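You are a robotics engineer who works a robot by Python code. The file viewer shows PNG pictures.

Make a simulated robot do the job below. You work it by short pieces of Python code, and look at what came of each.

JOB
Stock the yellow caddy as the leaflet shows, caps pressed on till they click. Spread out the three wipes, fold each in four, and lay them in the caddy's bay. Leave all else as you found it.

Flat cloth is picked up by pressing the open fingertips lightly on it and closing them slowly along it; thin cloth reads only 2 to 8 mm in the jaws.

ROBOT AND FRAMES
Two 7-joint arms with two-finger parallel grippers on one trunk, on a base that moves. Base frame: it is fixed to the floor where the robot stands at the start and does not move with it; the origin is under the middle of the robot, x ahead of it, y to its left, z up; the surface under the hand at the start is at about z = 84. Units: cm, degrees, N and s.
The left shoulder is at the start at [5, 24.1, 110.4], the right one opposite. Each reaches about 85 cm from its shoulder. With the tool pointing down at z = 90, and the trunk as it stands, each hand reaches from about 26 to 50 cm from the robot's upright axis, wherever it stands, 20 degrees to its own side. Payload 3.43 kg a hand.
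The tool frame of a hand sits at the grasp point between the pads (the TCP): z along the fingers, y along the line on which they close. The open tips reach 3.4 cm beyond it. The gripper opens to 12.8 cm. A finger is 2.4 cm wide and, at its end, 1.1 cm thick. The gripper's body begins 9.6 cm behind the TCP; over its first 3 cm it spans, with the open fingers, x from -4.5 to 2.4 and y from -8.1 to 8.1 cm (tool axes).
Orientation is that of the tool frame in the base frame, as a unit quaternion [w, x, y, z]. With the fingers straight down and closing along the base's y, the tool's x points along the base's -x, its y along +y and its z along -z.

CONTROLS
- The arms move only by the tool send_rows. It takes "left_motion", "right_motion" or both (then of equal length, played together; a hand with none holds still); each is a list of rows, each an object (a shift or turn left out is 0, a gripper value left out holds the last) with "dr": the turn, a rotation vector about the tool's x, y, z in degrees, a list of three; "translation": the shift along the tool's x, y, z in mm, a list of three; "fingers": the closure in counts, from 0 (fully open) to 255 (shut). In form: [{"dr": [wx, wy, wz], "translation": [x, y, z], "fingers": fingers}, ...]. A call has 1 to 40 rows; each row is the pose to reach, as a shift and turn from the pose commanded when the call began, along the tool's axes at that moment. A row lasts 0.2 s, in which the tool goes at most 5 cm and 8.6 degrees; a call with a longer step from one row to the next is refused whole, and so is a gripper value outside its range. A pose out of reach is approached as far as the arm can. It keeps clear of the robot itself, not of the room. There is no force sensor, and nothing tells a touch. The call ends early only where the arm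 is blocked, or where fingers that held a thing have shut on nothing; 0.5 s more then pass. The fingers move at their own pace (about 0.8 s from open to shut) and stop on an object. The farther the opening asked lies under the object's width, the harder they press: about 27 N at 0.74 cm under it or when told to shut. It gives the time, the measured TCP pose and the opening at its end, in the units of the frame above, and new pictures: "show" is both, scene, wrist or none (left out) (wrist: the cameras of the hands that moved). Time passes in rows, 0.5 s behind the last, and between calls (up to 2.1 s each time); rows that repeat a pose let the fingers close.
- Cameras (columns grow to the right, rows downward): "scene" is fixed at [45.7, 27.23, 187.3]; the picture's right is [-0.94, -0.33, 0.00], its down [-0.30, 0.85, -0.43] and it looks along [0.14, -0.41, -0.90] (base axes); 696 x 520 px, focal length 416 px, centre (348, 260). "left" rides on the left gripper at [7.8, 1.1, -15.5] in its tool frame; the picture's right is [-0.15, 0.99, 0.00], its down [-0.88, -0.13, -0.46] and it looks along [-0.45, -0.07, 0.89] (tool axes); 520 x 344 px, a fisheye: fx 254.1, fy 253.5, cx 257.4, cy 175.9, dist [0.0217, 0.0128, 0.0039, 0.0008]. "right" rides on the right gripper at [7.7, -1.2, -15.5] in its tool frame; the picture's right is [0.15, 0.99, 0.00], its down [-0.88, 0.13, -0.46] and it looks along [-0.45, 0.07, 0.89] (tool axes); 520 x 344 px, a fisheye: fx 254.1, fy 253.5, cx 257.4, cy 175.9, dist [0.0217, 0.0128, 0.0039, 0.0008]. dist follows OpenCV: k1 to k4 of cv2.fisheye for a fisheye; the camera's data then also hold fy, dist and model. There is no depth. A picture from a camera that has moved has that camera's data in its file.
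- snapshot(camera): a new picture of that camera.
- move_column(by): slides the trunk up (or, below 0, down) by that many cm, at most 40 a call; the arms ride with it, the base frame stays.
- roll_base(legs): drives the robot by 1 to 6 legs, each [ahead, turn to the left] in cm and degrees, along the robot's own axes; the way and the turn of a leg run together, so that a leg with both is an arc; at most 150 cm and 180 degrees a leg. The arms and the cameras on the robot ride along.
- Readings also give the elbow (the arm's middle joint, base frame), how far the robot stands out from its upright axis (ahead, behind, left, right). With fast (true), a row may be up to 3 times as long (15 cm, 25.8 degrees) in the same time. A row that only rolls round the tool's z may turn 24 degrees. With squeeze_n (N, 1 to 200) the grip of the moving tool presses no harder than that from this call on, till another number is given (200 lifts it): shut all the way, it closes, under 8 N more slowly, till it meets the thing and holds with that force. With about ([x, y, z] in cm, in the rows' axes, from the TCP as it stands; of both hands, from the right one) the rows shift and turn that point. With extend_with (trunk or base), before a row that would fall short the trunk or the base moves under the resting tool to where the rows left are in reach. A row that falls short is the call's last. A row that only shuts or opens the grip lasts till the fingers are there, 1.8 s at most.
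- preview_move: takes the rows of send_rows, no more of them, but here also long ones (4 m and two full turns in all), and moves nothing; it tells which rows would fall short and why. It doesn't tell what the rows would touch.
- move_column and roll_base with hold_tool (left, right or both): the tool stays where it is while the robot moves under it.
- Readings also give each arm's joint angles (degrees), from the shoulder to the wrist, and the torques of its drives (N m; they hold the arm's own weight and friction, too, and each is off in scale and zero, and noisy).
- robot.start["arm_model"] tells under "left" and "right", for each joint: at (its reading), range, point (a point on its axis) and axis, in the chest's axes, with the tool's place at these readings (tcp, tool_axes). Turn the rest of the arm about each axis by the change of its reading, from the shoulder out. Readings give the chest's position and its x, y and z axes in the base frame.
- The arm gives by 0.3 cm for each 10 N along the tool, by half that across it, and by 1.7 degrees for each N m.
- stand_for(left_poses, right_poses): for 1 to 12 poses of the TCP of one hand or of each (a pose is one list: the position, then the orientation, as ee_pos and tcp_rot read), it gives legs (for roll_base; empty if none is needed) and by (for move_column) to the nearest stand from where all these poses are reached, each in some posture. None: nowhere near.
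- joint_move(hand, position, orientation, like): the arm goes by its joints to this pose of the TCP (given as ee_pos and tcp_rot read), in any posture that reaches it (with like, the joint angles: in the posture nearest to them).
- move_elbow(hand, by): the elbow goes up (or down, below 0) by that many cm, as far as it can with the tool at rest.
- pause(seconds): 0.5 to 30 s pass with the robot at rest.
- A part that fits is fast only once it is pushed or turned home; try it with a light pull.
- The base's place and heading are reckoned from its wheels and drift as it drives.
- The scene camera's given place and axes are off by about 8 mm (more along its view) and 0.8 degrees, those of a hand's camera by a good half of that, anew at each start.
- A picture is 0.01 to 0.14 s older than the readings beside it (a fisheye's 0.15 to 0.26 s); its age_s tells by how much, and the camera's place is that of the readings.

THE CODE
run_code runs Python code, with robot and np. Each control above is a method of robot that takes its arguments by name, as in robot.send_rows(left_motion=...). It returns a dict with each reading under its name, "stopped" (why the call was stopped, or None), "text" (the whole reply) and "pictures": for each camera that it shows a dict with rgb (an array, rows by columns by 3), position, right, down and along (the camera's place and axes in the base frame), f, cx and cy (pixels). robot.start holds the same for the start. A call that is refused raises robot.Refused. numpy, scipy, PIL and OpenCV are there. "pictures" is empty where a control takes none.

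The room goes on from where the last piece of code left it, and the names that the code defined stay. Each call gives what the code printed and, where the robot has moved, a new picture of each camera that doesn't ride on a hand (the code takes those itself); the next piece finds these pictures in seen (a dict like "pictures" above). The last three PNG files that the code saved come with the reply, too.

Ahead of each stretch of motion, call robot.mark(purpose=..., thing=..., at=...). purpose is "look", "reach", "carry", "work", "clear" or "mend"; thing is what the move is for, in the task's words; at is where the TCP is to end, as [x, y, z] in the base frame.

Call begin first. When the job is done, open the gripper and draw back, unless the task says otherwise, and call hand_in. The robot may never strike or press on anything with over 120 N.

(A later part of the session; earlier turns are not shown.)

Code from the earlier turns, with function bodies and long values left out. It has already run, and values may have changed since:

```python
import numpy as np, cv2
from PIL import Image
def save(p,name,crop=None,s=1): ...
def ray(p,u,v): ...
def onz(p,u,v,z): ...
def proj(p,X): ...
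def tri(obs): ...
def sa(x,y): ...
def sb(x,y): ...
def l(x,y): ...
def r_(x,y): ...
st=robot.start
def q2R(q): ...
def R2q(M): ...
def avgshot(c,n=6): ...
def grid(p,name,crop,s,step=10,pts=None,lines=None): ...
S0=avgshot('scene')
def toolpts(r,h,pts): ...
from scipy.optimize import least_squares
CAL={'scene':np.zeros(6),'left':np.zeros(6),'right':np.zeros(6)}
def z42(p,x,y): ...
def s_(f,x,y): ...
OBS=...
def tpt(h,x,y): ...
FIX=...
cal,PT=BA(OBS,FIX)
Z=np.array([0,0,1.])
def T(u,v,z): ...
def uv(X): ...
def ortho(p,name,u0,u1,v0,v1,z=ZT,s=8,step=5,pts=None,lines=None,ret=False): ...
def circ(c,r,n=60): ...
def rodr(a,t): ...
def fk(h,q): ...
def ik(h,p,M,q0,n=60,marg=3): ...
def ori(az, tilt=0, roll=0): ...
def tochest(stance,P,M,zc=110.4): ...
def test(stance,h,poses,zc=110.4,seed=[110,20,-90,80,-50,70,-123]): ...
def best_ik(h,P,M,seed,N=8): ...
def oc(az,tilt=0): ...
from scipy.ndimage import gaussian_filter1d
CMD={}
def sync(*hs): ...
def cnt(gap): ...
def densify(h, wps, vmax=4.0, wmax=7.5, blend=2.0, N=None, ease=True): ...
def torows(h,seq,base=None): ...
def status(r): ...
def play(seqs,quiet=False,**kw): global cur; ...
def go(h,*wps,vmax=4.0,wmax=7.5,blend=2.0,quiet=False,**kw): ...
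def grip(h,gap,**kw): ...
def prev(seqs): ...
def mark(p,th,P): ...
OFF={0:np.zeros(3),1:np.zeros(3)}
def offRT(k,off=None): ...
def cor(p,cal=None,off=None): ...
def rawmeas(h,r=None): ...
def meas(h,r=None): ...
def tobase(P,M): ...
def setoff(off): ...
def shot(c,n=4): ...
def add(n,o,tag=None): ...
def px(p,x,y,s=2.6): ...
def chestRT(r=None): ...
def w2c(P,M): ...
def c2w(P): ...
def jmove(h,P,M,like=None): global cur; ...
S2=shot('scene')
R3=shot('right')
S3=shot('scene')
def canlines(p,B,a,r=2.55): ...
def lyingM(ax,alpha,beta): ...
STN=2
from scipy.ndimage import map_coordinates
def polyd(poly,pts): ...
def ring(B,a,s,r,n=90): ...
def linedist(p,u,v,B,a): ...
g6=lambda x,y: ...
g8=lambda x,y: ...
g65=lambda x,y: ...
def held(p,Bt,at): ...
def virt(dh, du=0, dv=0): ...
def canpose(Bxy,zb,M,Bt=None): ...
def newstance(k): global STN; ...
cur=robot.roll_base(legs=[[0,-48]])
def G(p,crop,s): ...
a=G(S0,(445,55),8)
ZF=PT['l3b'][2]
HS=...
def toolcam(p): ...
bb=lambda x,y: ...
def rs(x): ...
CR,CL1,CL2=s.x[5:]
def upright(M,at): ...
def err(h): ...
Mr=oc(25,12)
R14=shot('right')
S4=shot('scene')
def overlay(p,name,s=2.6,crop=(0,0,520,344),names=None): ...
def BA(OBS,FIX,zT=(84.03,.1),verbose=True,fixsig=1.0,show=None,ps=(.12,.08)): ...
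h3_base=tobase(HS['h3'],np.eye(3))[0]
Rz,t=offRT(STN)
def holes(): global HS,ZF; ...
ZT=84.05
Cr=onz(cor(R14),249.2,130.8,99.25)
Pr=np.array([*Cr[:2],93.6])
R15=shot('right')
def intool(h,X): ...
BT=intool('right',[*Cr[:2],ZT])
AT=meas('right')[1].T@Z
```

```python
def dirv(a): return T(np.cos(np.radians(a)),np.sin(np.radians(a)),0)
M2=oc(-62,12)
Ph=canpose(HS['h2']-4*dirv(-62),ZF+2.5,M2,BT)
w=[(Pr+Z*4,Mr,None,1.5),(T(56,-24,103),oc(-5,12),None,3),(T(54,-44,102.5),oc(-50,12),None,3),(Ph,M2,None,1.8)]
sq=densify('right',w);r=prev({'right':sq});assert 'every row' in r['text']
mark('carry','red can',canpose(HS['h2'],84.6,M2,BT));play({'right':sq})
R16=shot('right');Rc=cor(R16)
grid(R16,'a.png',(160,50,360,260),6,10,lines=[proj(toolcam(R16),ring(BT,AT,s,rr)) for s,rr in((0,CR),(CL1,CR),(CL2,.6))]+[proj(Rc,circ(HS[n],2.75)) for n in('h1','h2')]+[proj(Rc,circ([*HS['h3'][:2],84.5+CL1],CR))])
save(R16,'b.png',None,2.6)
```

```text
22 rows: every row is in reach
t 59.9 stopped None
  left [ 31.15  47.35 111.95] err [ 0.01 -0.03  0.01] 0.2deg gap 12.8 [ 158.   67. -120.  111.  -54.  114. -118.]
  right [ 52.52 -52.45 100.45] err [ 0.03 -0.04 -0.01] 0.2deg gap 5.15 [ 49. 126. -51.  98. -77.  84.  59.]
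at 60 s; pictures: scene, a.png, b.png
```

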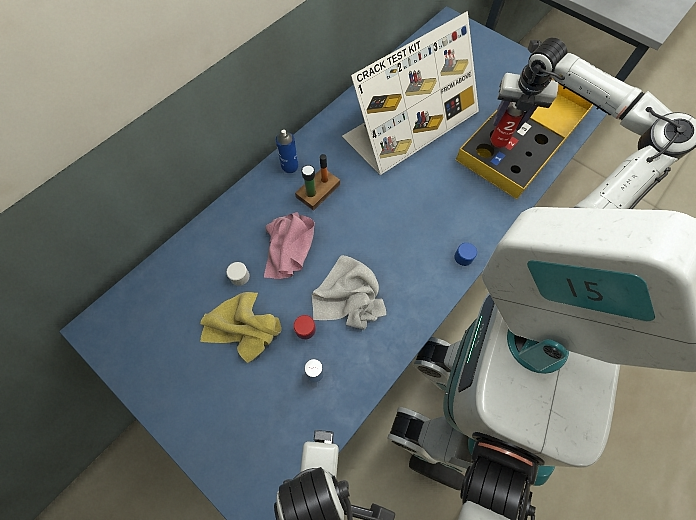

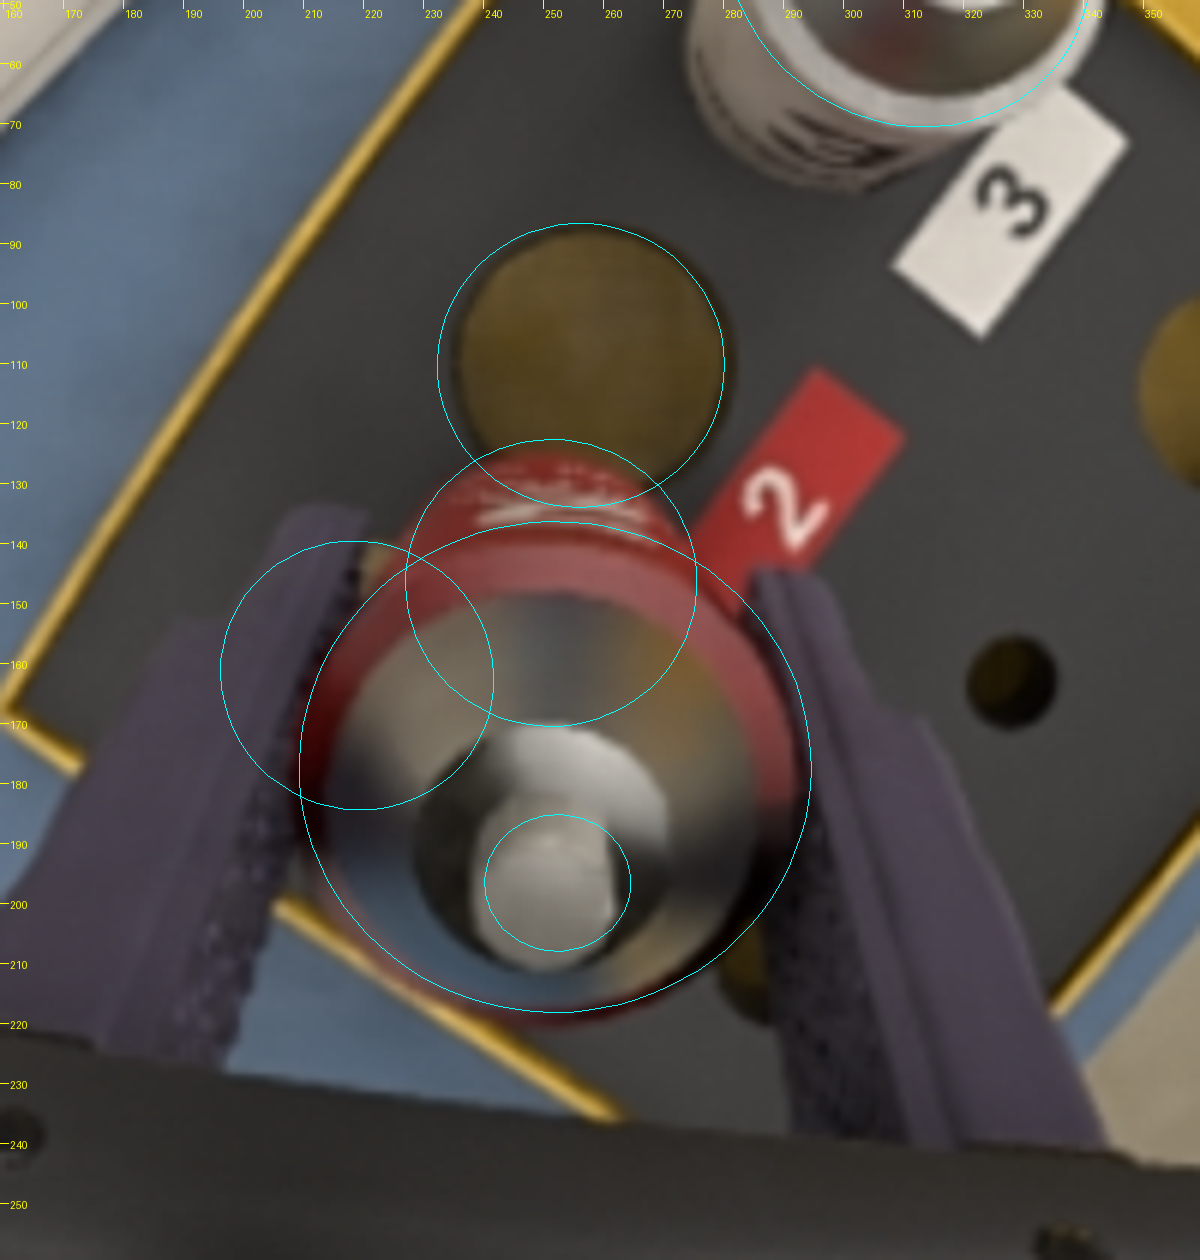

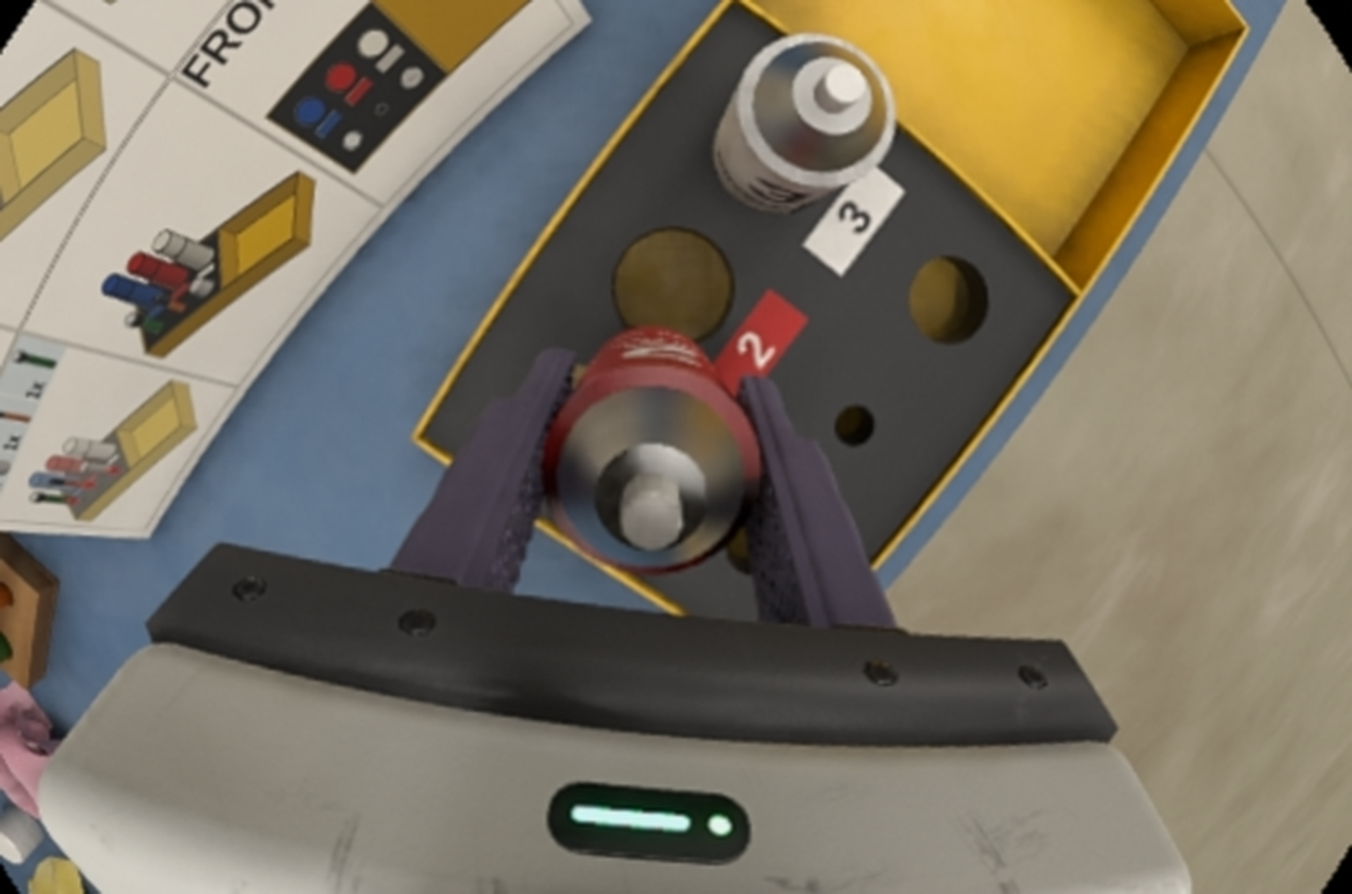

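```python
def edgepts(p,poly,w=4,keep=None,thr=6):
    img=p['rgb'].astype(float);t=np.gradient(poly,axis=0);n=np.stack([t[:,1],-t[:,0]],1);n/=np.linalg.norm(n,axis=1)[:,None]
    s=np.arange(-w,w+.01,.25);Q=poly[:,None]+s[None,:,None]*n[:,None]
    pr=np.stack([map_coordinates(img[...,c],[Q[...,1],Q[...,0]],order=3,mode='nearest') for c in range(3)],2)
    g=np.linalg.norm(gaussian_filter1d(pr,2,axis=1,order=1,mode='nearest'),axis=2)*4;i=g.argmax(1);out=[]
    for k in range(len(poly)):
        if 0<i[k]<len(s)-1 and g[k,i[k]]>thr:
            a_,b_,c_=g[k,i[k]-1:i[k]+2];q=poly[k]+n[k]*(s[i[k]]+.25*.5*(a_-c_)/(a_-2*b_+c_))
            if keep is None or keep(*q): out.append(q)
    return np.array(out)
def fitcirc(c,C,r,ax=Z,w=4,keep=None,fixr=False,thr=6):
    C=np.array(C,float);e1=np.cross(ax,[.3,.2,.1]);e1/=np.linalg.norm(e1);e2=np.cross(ax,e1)
    for ww in (w,min(w,2.5)):
        pts=edgepts(c,proj(c,ring(C,ax,0,r)),ww,keep,thr)
        X=[];
        for q in pts:
            o,d=ray(c,*q);X.append(o+d*((C-o)@ax)/(d@ax)-C)
        X=np.array(X)@np.array([e1,e2]).T
        s=least_squares(lambda x:np.append((np.linalg.norm(X-x[:2],axis=1)-x[2])/.03,(x[2]-r)*(1e3 if fixr else 1)),[0,0,r],loss='cauchy')
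        C=C+s.x[0]*e1+s.x[1]*e2;r=s.x[2]
    return C,r,pts[np.abs(s.fun[:-1])<2]
Rc=cor(R16)
fits={n:fitcirc(Rc,HS[n],rr,keep=k) for n,rr,k in(('h2',2.7,lambda u,v:v<124),('hm',1.0,None),('hj',2.05,None))}
for n,f in fits.items(): print(n,uv(f[0]),f[1],len(f[2]));add(n,(R16,*proj(Rc,f[0])),'foam')
add('hj',a(771,674))
for n,(x,y) in dict(cadT=(417,438),cad4=(1078,294),cad3=(1244,30),leaf3=(591,20),leaf=(151,539),l3b=(843,275),l2a=(808,321)).items(): add(n,px(R16,x,y))
BA(OBS,FIX,show=['h2','hm','hj']);holes();Rc=cor(R16)
H2,rr,p1=fitcirc(Rc,HS['h2'],2.7,keep=lambda u,v:v<124);print('h2',uv(H2),rr)
tc=toolcam(R16)
Ct,rt,p2=fitcirc(tc,BT+AT*CL1+[-.15,-.1,0],2.15,AT,w=3);print('dome base',Ct,rt)
Cn,rn,p3=fitcirc(tc,BT+AT*CL2+[-.15,-.1,0],.58,AT,w=3);print('nozzle',Cn,rn,'->bottom',Ct-AT*CL1,Cn-AT*CL2,BT)
Cb,rb,p4=fitcirc(tc,BT+[-.15,-.1,0],2.6,AT,w=3,keep=lambda u,v:v<135,fixr=True);print('foot',Cb)
grid(R16,'a.png',(180,70,330,240),7,10,pts=np.vstack([p1,p2,p3,p4]))
```

```text
h2 [ 54.04 -56.    88.31] 2.6897072929960313 40
hm [ 43.51 -56.17  88.31] 0.9778170709102167 90
hj [ 43.52 -63.76  88.31] 2.1017983258667376 89
{'scene': array([-0.61,  0.55, -0.17,  1.04, -0.04,  0.51]), 'left': array([-0.49, -0.17, -0.26,  0.41,  0.08,  0.91]), 'right': array([-0.47, -0.2 ,  0.01,  0.54,  0.18, -0.5 ])} {0: array([0., 0., 0.]), 1: array([-0.02, -0.21,  0.03]), 2: array([-0.04, -0.7 , -0.18]), 3: array([ 0.06, -0.35, -0.1 ])} {'T': 84.06, 'cap': 87.6, 'foam': 88.42, 'noz': 99.25, 'rim': 88.97} cost 53.815963127944926
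[[0.0, 0.08, 0.13, 0.09, 0.01, -0.01], [-0.07, -0.09, -0.07, -0.02, 0.07, -0.03], [-0.02, -0.06, -0.05, -0.13, 0.03, -0.04], [-0.08, 0.14, -0.18, 0.07, 0.01, 0.04], [0.0, 0.0, -0.01, -0.0, -0.01, 0.01], [0.04, 0.01, 0.01, 0.01, -0.03, -0.01], [-0.01, -0.0, -0.0, -0.0, 0.01, 0.0], [-0.13, -0.0, 0.06, 0.03, 0.07, 0.06]]
h2 [ 54.25 -55.85  88.42] [[-0.0, 0.1], [-0.0, 0.3], [-0.1, 0.1], [0.1, -0.1]]
hm [ 43.74 -56.03  88.43] [[0.2, 0.2], [0.1, 0.2], [0.0, -0.0]]
hj [ 43.77 -63.59  88.41] [[-0.1, -0.0], [0.3, -0.0]]
{'h1': array([ 54.28, -48.34]), 'h2': array([ 54.28, -55.92]), 'h3': array([ 54.38, -63.51]), 'ht': array([ 43.75, -48.55]), 'hm': array([ 43.83, -56.08]), 'hj': array([ 43.83, -63.54])}
h2 [ 54.27 -56.11  88.39] 2.50419092563118
dome base [ 0.16  0.01 -2.52] 2.2447606871653036
nozzle [ 0.97  0.   -5.47] 0.5985072162006546 ->bottom [-2.36 -0.02  9.4 ] [-2.18 -0.03  9.43] [-1.98  0.07  9.44]
foot [-2.25 -0.11  9.42]
at 60 s; pictures: a.png
```

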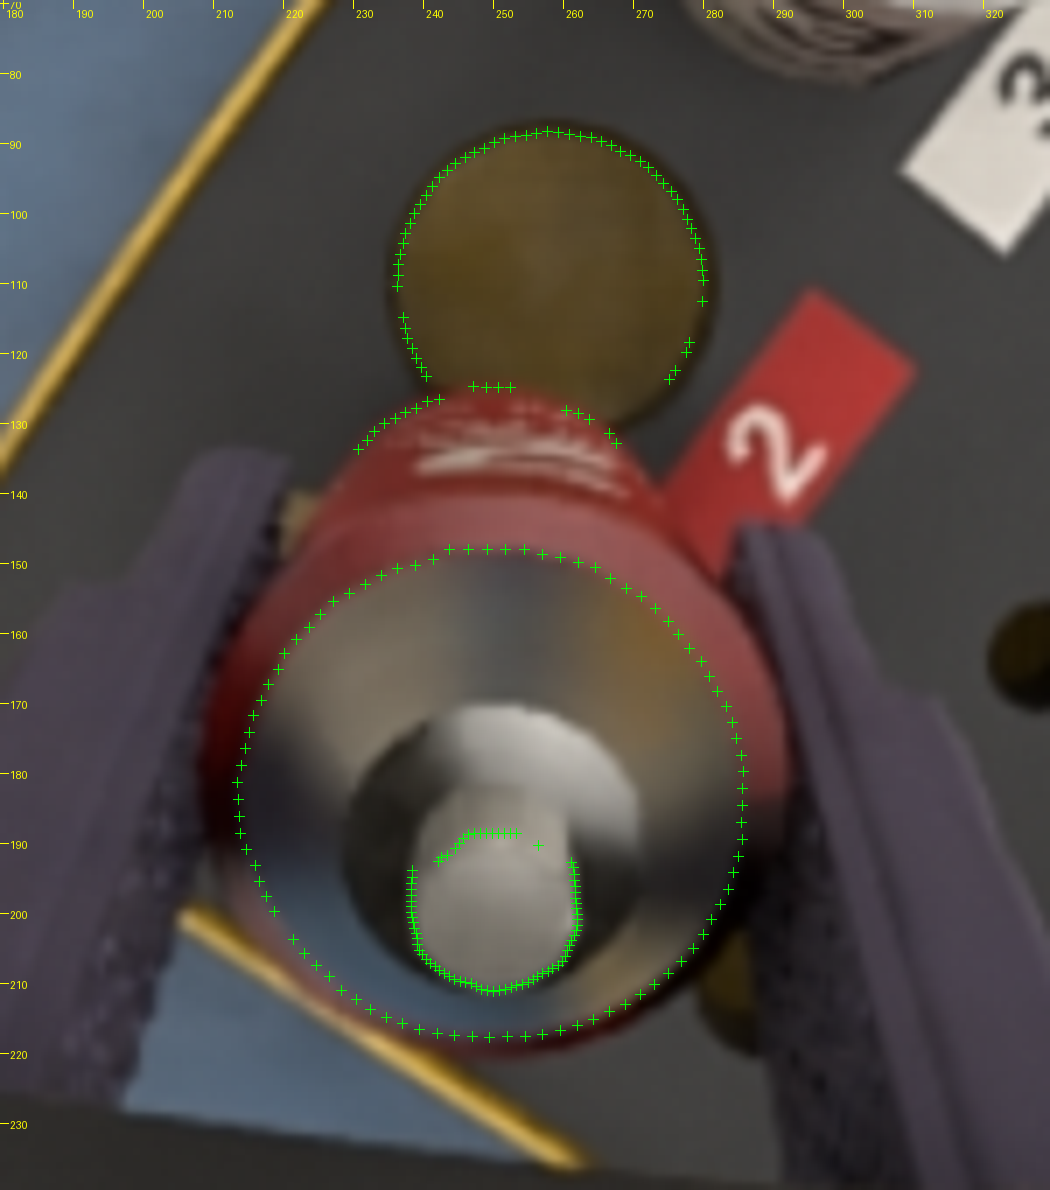

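```python
print(uv(onz(Rc,258.1,110.0,ZF)),uv(onz(Rc,258.1,110.0,ZF-2.2)),uv(Rc['position']))
for n,rr in(('hm',1.0),('hj',2.1)): f=fitcirc(Rc,HS[n],rr);print(n,uv(f[0]),f[1])
```

```text
[ 54.28 -56.12  88.39] [ 54.22 -56.13  86.19] [ 55.13 -55.94 117.81]
hm [ 43.62 -56.13  88.39] 0.975828244741822
hj [ 43.64 -63.71  88.39] 2.097718609334979
at 60 s; pictures: none, as the robot has not moved
```

```python
BT=np.array([-2.22,-.06,9.42]);H2=T(54.25,-56.11,ZF)
def insert(H,M,Bt,zb,name,first=.7):
    mark('work',name,canpose(H,zb,M,Bt))
    go('right',(canpose(H,ZF+1.6,M,Bt),M,None,1.2),(canpose(H,ZF-first,M,Bt),M,None,.5),quiet=True);e=err('right');print('in?',uv(e),cur['right_joint torques'])
    if np.linalg.norm(e)<.15:
        go('right',(canpose(H,zb,M,Bt),M,None,.9));return True
    return False
ok=insert(H2,M2,BT,84.6,'red can')
R17=shot('right');grid(R17,'a.png',(160,50,360,260),6,10,lines=[proj(toolcam(R17),ring(BT,AT,s,rr)) for s,rr in((CL1,CR),(CL2,.6))])
```

```text
in? [ 0.02  0.17 -0.05] [0.69, 9.9, 6.77, -3.39, -1.0, -0.41, -0.12]
at 62 s; pictures: scene, a.png
```

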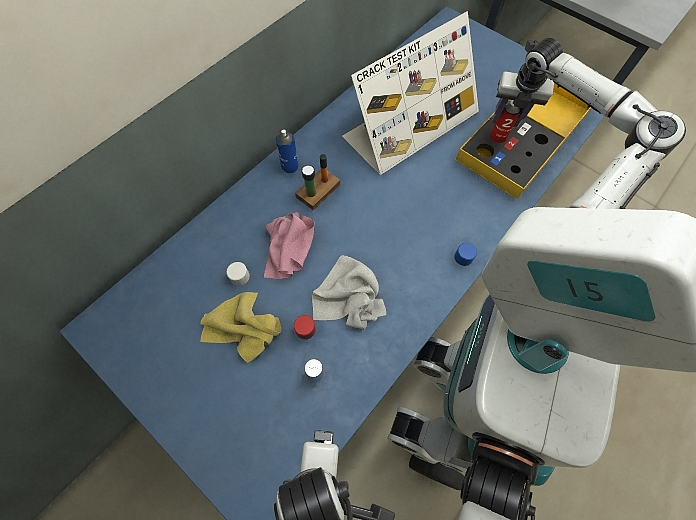

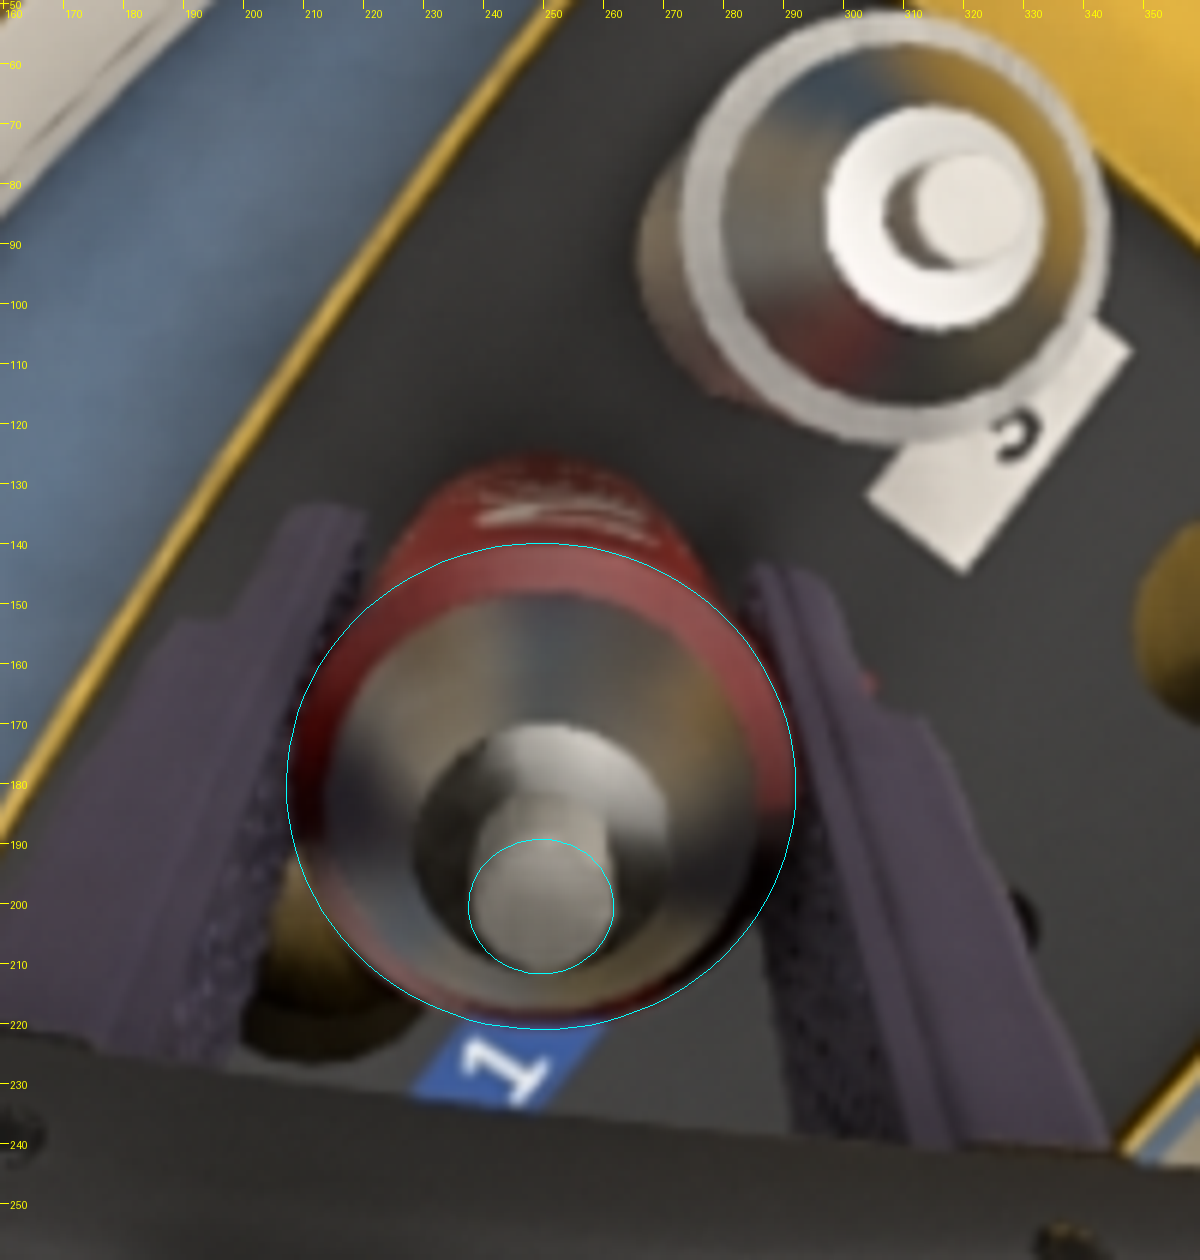

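```python
go('right',(canpose(H2+T(0,.07,0),84.6,M2,BT),M2,None,.9))
assert abs(err('right')[2])<.2
mark('clear','red can',CMD['right'][0]+Z*10)
grip('right',7,quiet=True)
R18=shot('right');grid(R18,'a.png',(160,50,360,260),6,10,lines=[proj(toolcam(R17),ring(BT,AT,s,rr)) for s,rr in((CL1,CR),(CL2,.6))])
P0,M0=CMD['right']
Mb=oc(7,38);Pb=np.array([*PT['bnoz'][:2],94.2])
w=[(P0-10.5*M0[:,2],M0,None,2),(T(59,-35,107),oc(-30,20),10,3),(T(73,-12,108),oc(5,33),12.8,3),(Pb-11*Mb[:,2]+Z*1.5,Mb,12.8,2)]
w2=[(Pb,Mb)]
r=prev({'right':densify('right',w+w2)});print(cur['right_joint angles'])
```

```text
t 63.7 stopped None
  left [ 31.14  47.39 111.93] err [ 0.01  0.01 -0.01] 0.2deg gap 12.8 [ 158.   67. -120.  111.  -54.  114. -118.]
  right [ 54.28 -56.13  94.3 ] err [-0.02  0.13  0.02] 0.3deg gap 5.15 [ 50. 121. -61.  91. -80.  76.  55.]
35 rows: right hand would fall short: row 33, 34, 35 (row 33: joint 1, 2 at its end (1 is at the shoulder); short by 1.0 cm and 0.0 degrees; another posture of the arm reaches the last pose; with extend_with the robot looks for a place from which the rows are in reach)
[49.8, 120.7, -61.1, 90.3, -80.3, 76.1, 55.0]
at 65 s; pictures: scene, a.png
```

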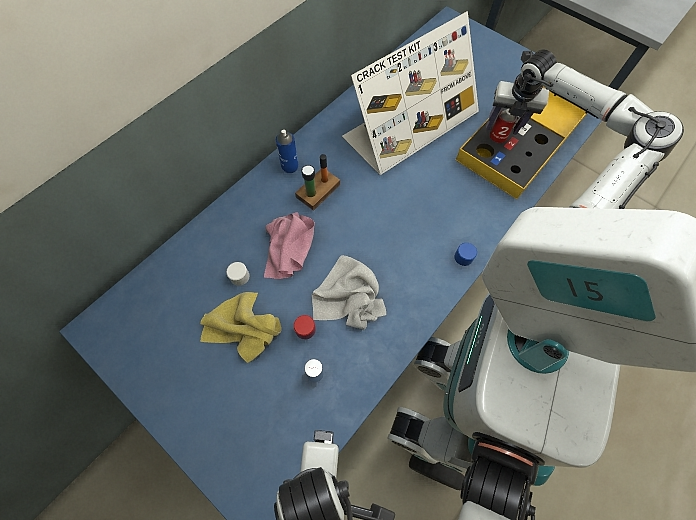

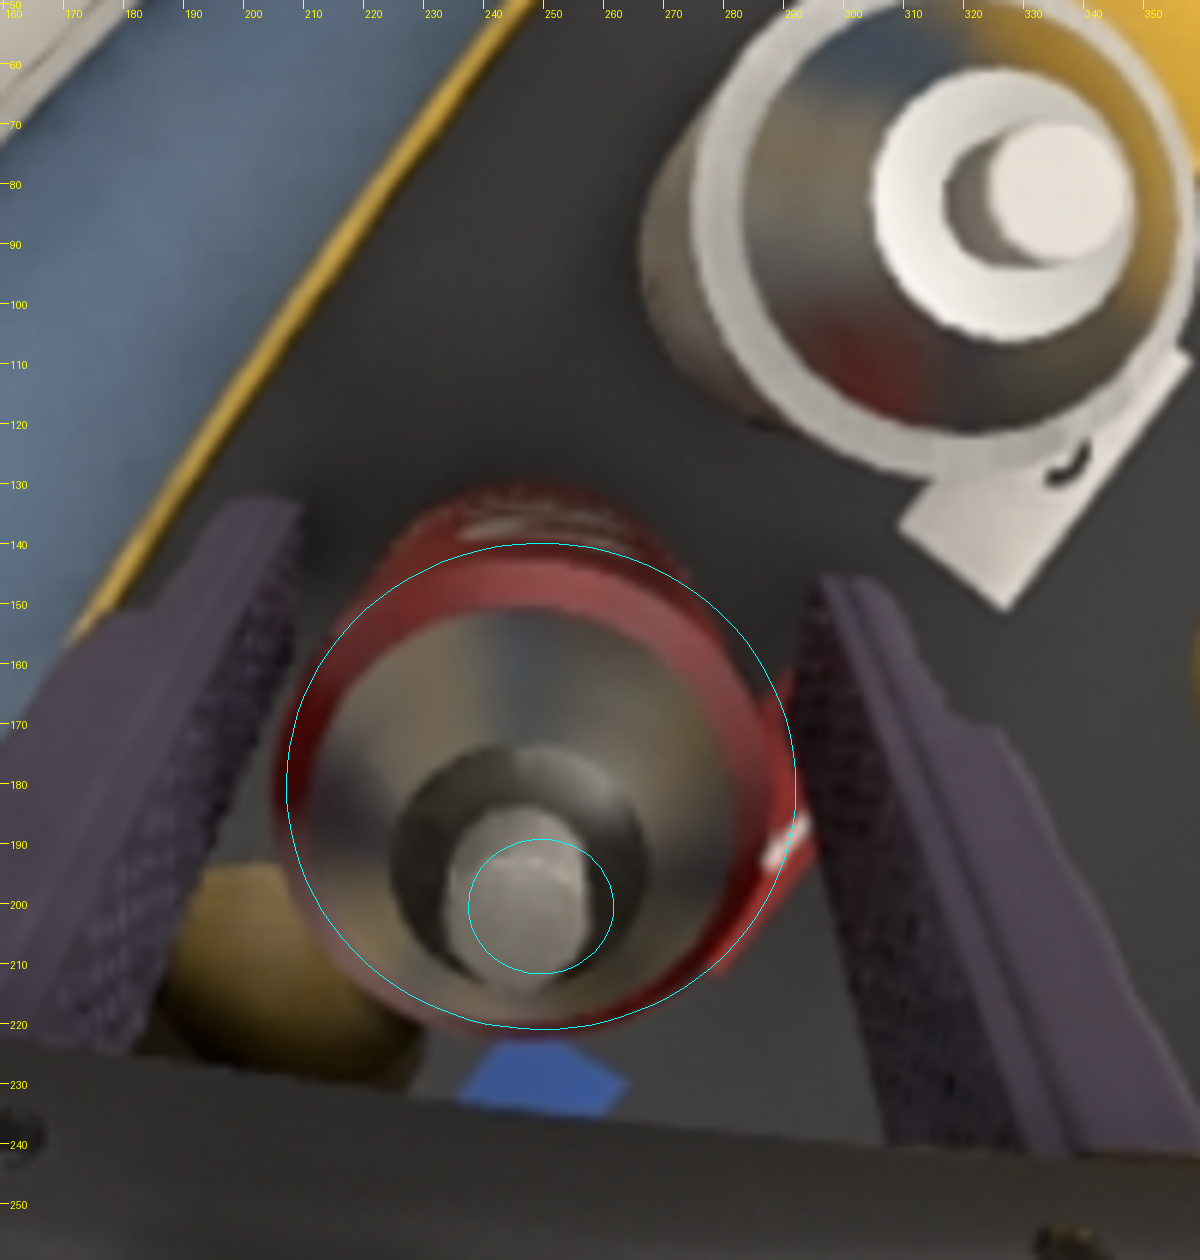

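```python
for m1,a1,t1,m2,t2 in [((62,-35,107),-30,15,(76,-13,108),25),((64,-35,112),-30,15,(76,-13,110),25),((63,-35,112),-30,5,(76,-13,112),15),((62,-35,116),-30,20,(76,-13,112),30),((66,-35,106),-30,10,(78,-13,106),20),((60,-35,105),-10,35,(76,-13,105),38)]:
    w=[(P0-10.5*M0[:,2],M0,None,2),(T(*m1),oc(a1,t1),10,3),(T(*m2),oc(5,t2),12.8,3),(Pb-11*Mb[:,2]+Z*1.5,Mb,12.8,2)]
    print(m1,m2);r=prev({'right':densify('right',w+w2)})
```

```text
(62, -35, 107) (76, -13, 108)
34 rows: right hand would fall short: row 32, 33, 34 (row 32: joint 1, 2 at its end (1 is at the shoulder); short by 1.1 cm and 0.0 degrees; another posture of the arm reaches the last pose; with extend_with the robot looks for a place from which the rows are in reach)
(64, -35, 112) (76, -13, 110)
35 rows: right hand would fall short: row 33, 34, 35 (row 33: joint 1, 2 at its end (1 is at the shoulder); short by 1.4 cm and 0.0 degrees; another posture of the arm reaches the last pose; with extend_with the robot looks for a place from which the rows are in reach)
(63, -35, 112) (76, -13, 112)
35 rows: right hand would fall short: row 33, 34, 35 (row 33: joint 1, 2 at its end (1 is at the shoulder); short by 1.1 cm and 0.0 degrees; another posture of the arm reaches the last pose; with extend_with the robot looks for a place from which the rows are in reach)
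(62, -35, 116) (76, -13, 112)
36 rows: right hand would fall short: row 34, 35, 36 (row 34: joint 1, 2 at its end (1 is at the shoulder); short by 1.1 cm and 0.0 degrees; another posture of the arm reaches the last pose; with extend_with the robot looks for a place from which the rows are in reach)
(66, -35, 106) (78, -13, 106)
33 rows: right hand would fall short: row 31, 32, 33 (row 31: joint 1, 2 at its end (1 is at the shoulder); short by 1.1 cm and 0.0 degrees; another posture of the arm reaches the last pose; with extend_with the robot looks for a place from which the rows are in reach)
(60, -35, 105) (76, -13, 105)
34 rows: every row is in reach
at 65 s; pictures: scene
```

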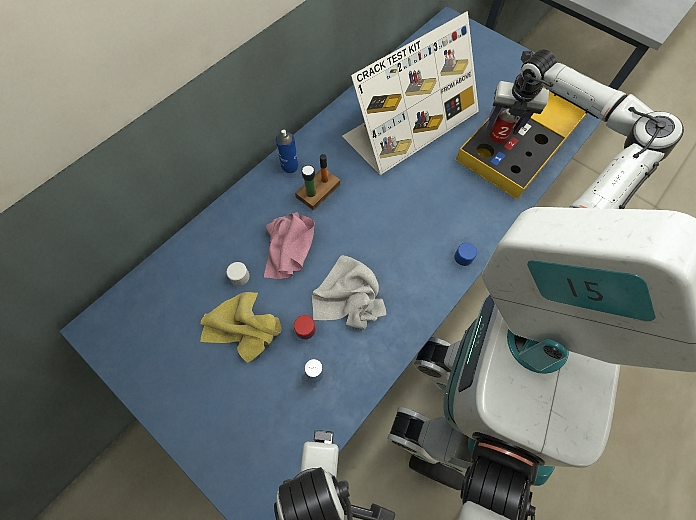

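```python
def boxlines(c,P,M,x,y,z):
    C=np.array([[a,b,d] for a in x for b in y for d in z]);W=proj(c,P+C@M.T)
    return [W[[i,j]] for i in range(8) for j in range(i+1,8) if bin(i^j).count('1')==1]
def wpose(p): Rz,t=offRT(p['st']);return Rz@p['tool'][0]+t,Rz@p['tool'][1]
Sc=cor(S0)
bx=((-7.2,-4),(-2.5,2.5),(-19,-14.5));body=((-4.5,2.4),(-8.1,8.1),(-12.6,-9.6));camb=((6,10),(-3,1),(-18,-15))
P,M=rawmeas('right',st)
grid(S0,'a.png',(465,140,590,280),8,10,lines=sum([boxlines(Sc,P,M,*b_) for b_ in (bx,body,camb)],[]))
P,M=wpose(R14);grid(S4,'b.png',(385,115,510,255),8,10,lines=sum([boxlines(Sc,P,M,*b_) for b_ in (bx,body,camb)],[]))
P,M=wpose(R3);grid(S3,'c.png',(195,135,310,230),9,10,lines=sum([boxlines(Sc,P,M,*b_) for b_ in (bx,body,camb)],[]))
```

```text
at 65 s; pictures: a.png, b.png, c.png
```

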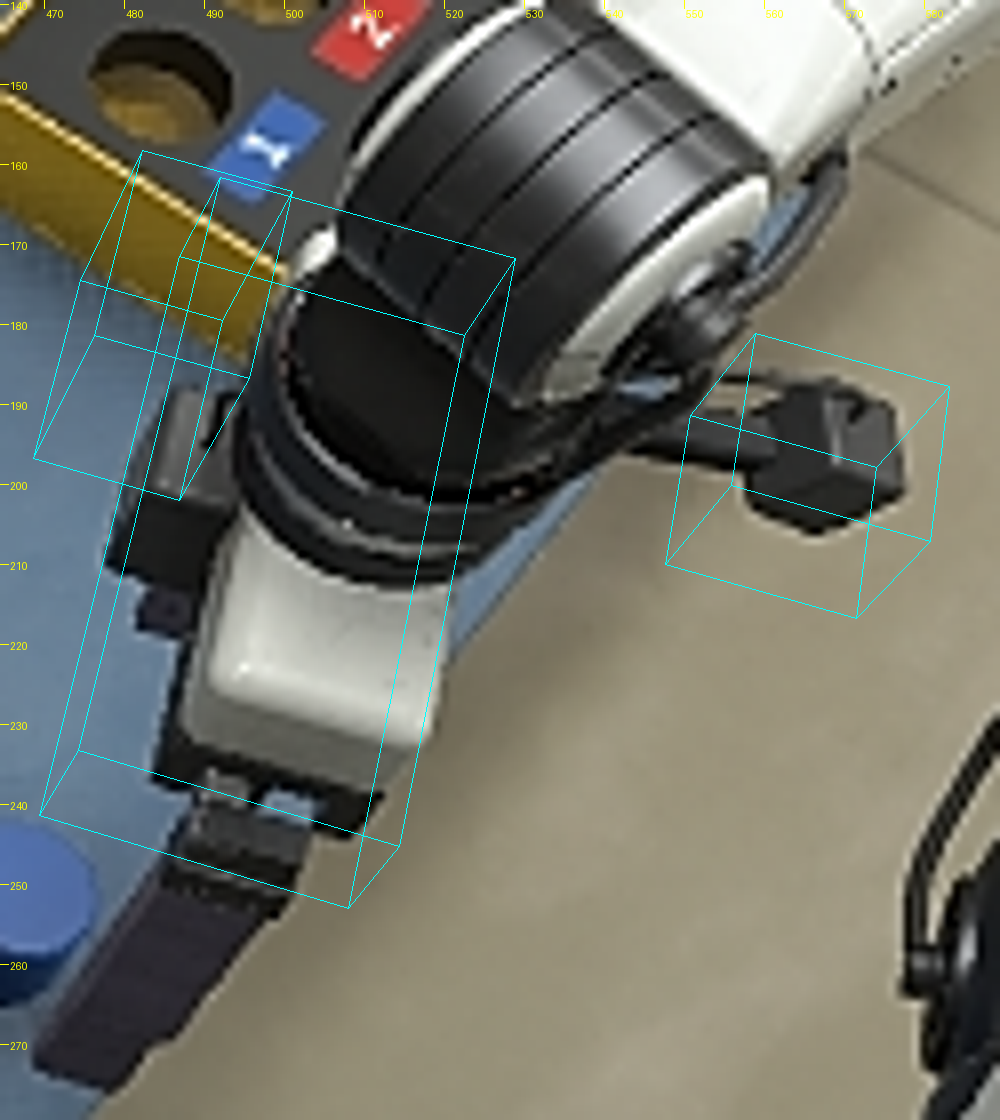

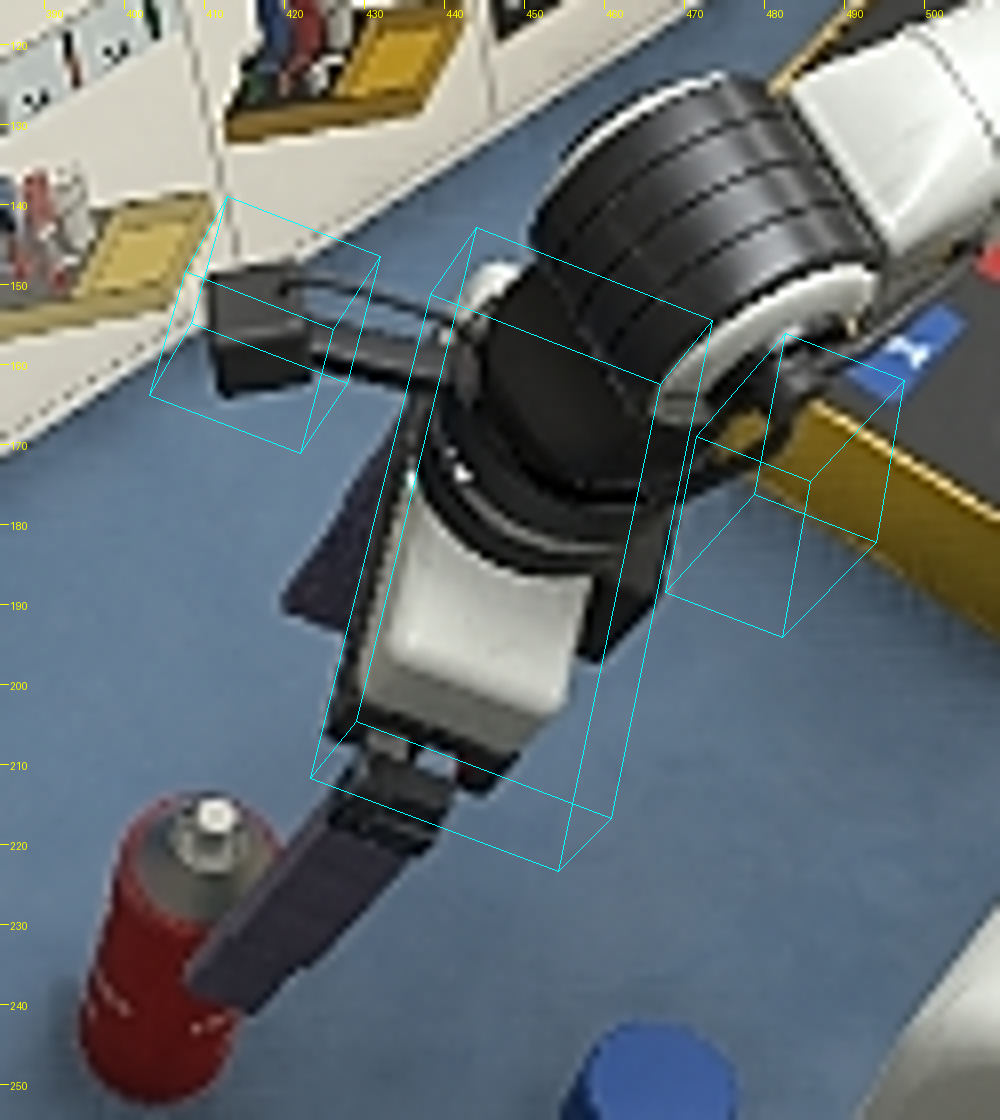

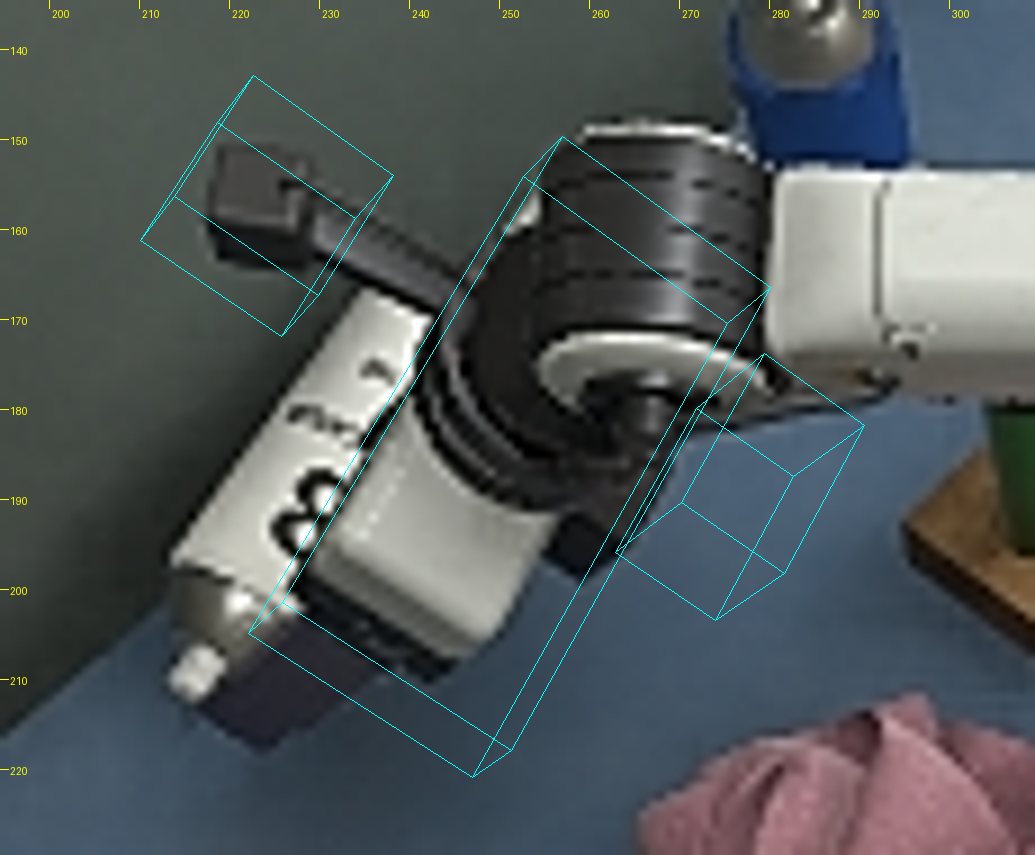

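```python
w=[(P0-10.5*M0[:,2],M0,None,2),(T(60,-35,105.5),oc(-10,35),10,3),(T(76,-13,105.5),oc(5,38),12.8,2.5),(Pb-11*Mb[:,2]+Z*1.5,Mb,12.8,1.6)]
r=prev({'right':densify('right',w+w2)});assert 'every row' in r['text']
mark('reach','blue can',Pb);go('right',*w)
R19=shot('right');Rc=cor(R19)
grid(R19,'a.png',(160,50,360,260),6,10,lines=[proj(Rc,circ([*PT['bnoz'][:2],z],rr)) for z,rr in((ZT,CR),(ZT+CL1,CR),(ZT+CL2,.6))])
overlay(R19,'b.png')
```

```text
38 rows: every row is in reach
t 71.9 stopped None
  left [ 31.15  47.36 111.94] err [ 0.01 -0.02  0.  ] 0.2deg gap 12.8 [ 158.   67. -120.  111.  -54.  114. -118.]
  right [ 89.8   -8.41 104.41] err [-0.02  0.03  0.04] 0.3deg gap 12.77 [  81.   35.  -44.   66. -135.   89.   25.]
at 72 s; pictures: scene, a.png, b.png
```

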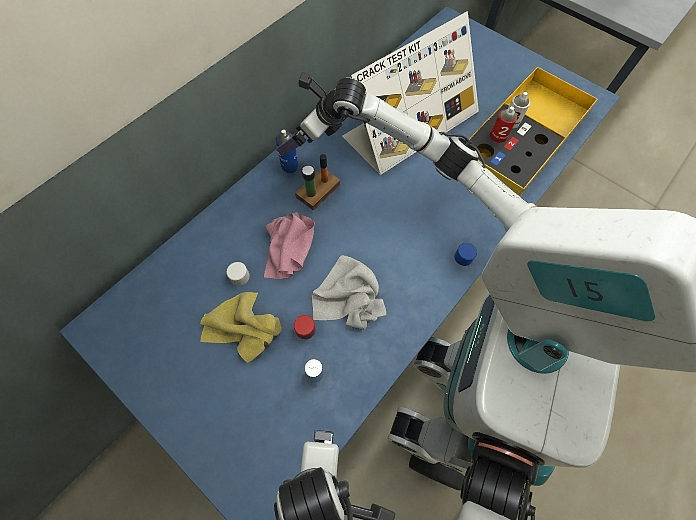

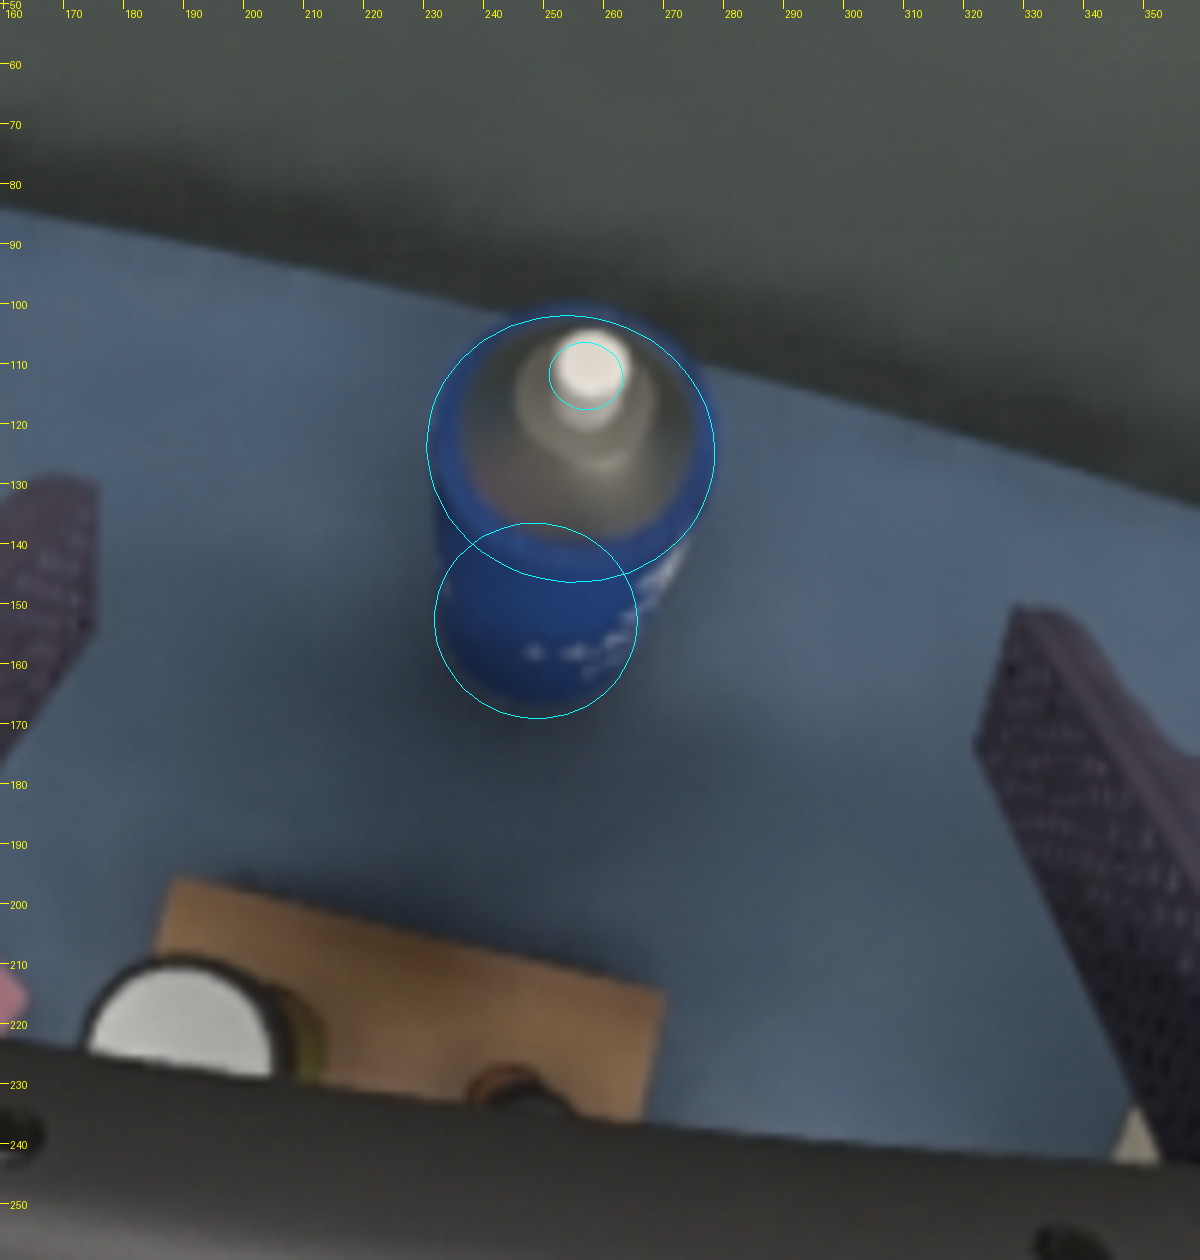

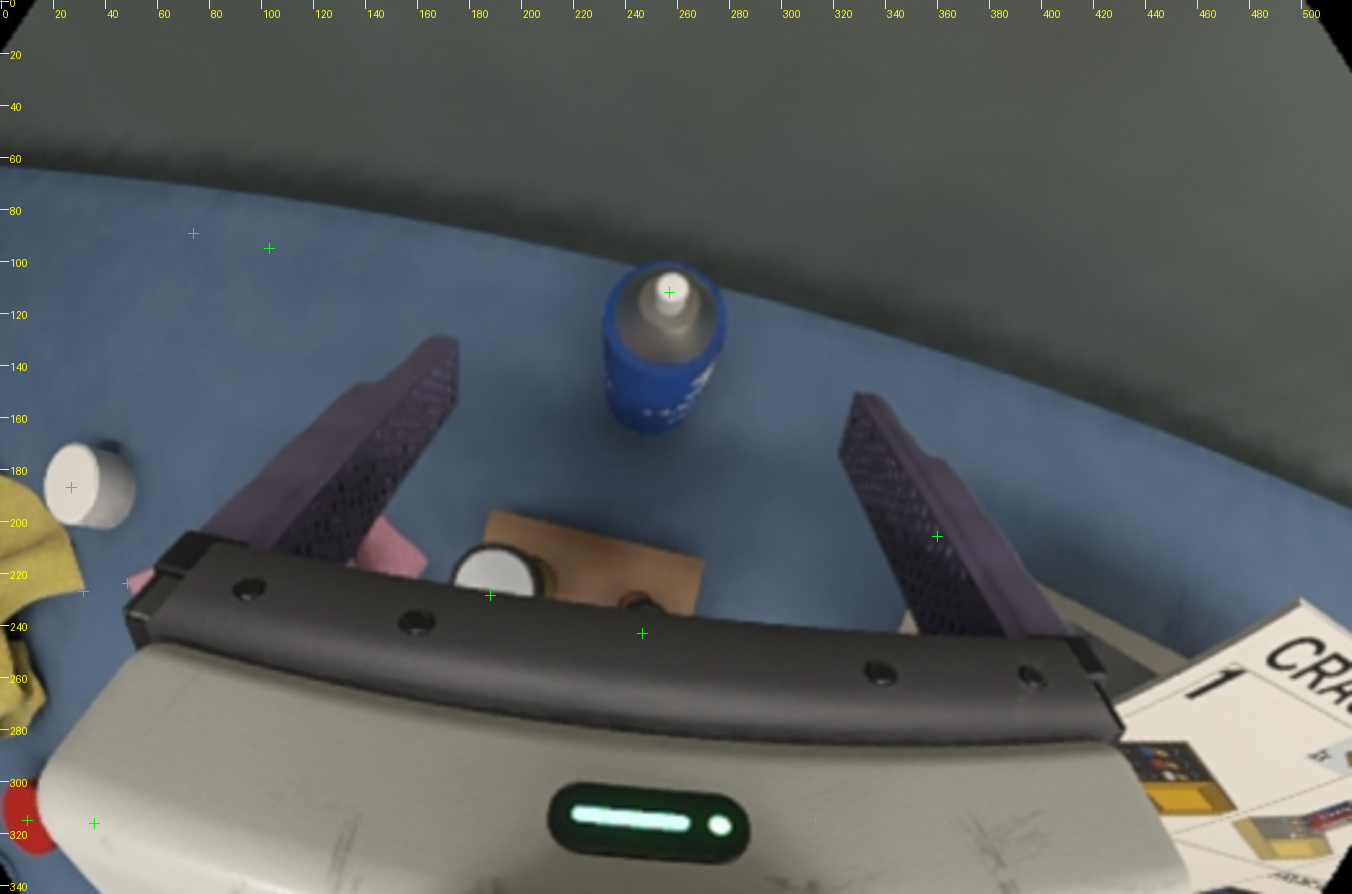

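```python
Cb,rr,_=fitcirc(Rc,onz(Rc,258.4,109.8,ZT+CL2),.6,w=2);Cb=onz(Rc,258.4,110.0,ZT+CL2);print(uv(Cb))
Pb=np.array([*Cb[:2],94.1])
w=[(Pb-5*Mb[:,2]+Z*.5,Mb,12.8,1.2),(Pb,Mb,10,1.0)]
r=prev({'right':densify('right',w)});assert 'every row' in r['text']
go('right',*w)
R20=shot('right')
grid(R20,'a.png',(160,50,360,260),6,10,lines=[proj(cor(R20),circ([*Cb[:2],z],rr)) for z,rr in((ZT,CR),(ZT+CL1,CR),(ZT+CL2,.6))])
```

```text
[96.8  -7.67 99.28]
14 rows: every row is in reach
t 75.0 stopped None
  left [ 31.15  47.36 111.95] err [ 0.01 -0.02  0.01] 0.2deg gap 12.8 [ 158.   67. -120.  111.  -54.  114. -118.]
  right [96.75 -7.6  94.16] err [-0.05  0.08  0.06] 0.2deg gap 9.97 [  79.   26.  -47.   39. -137.   68.   16.]
at 75 s; pictures: scene, a.png
```

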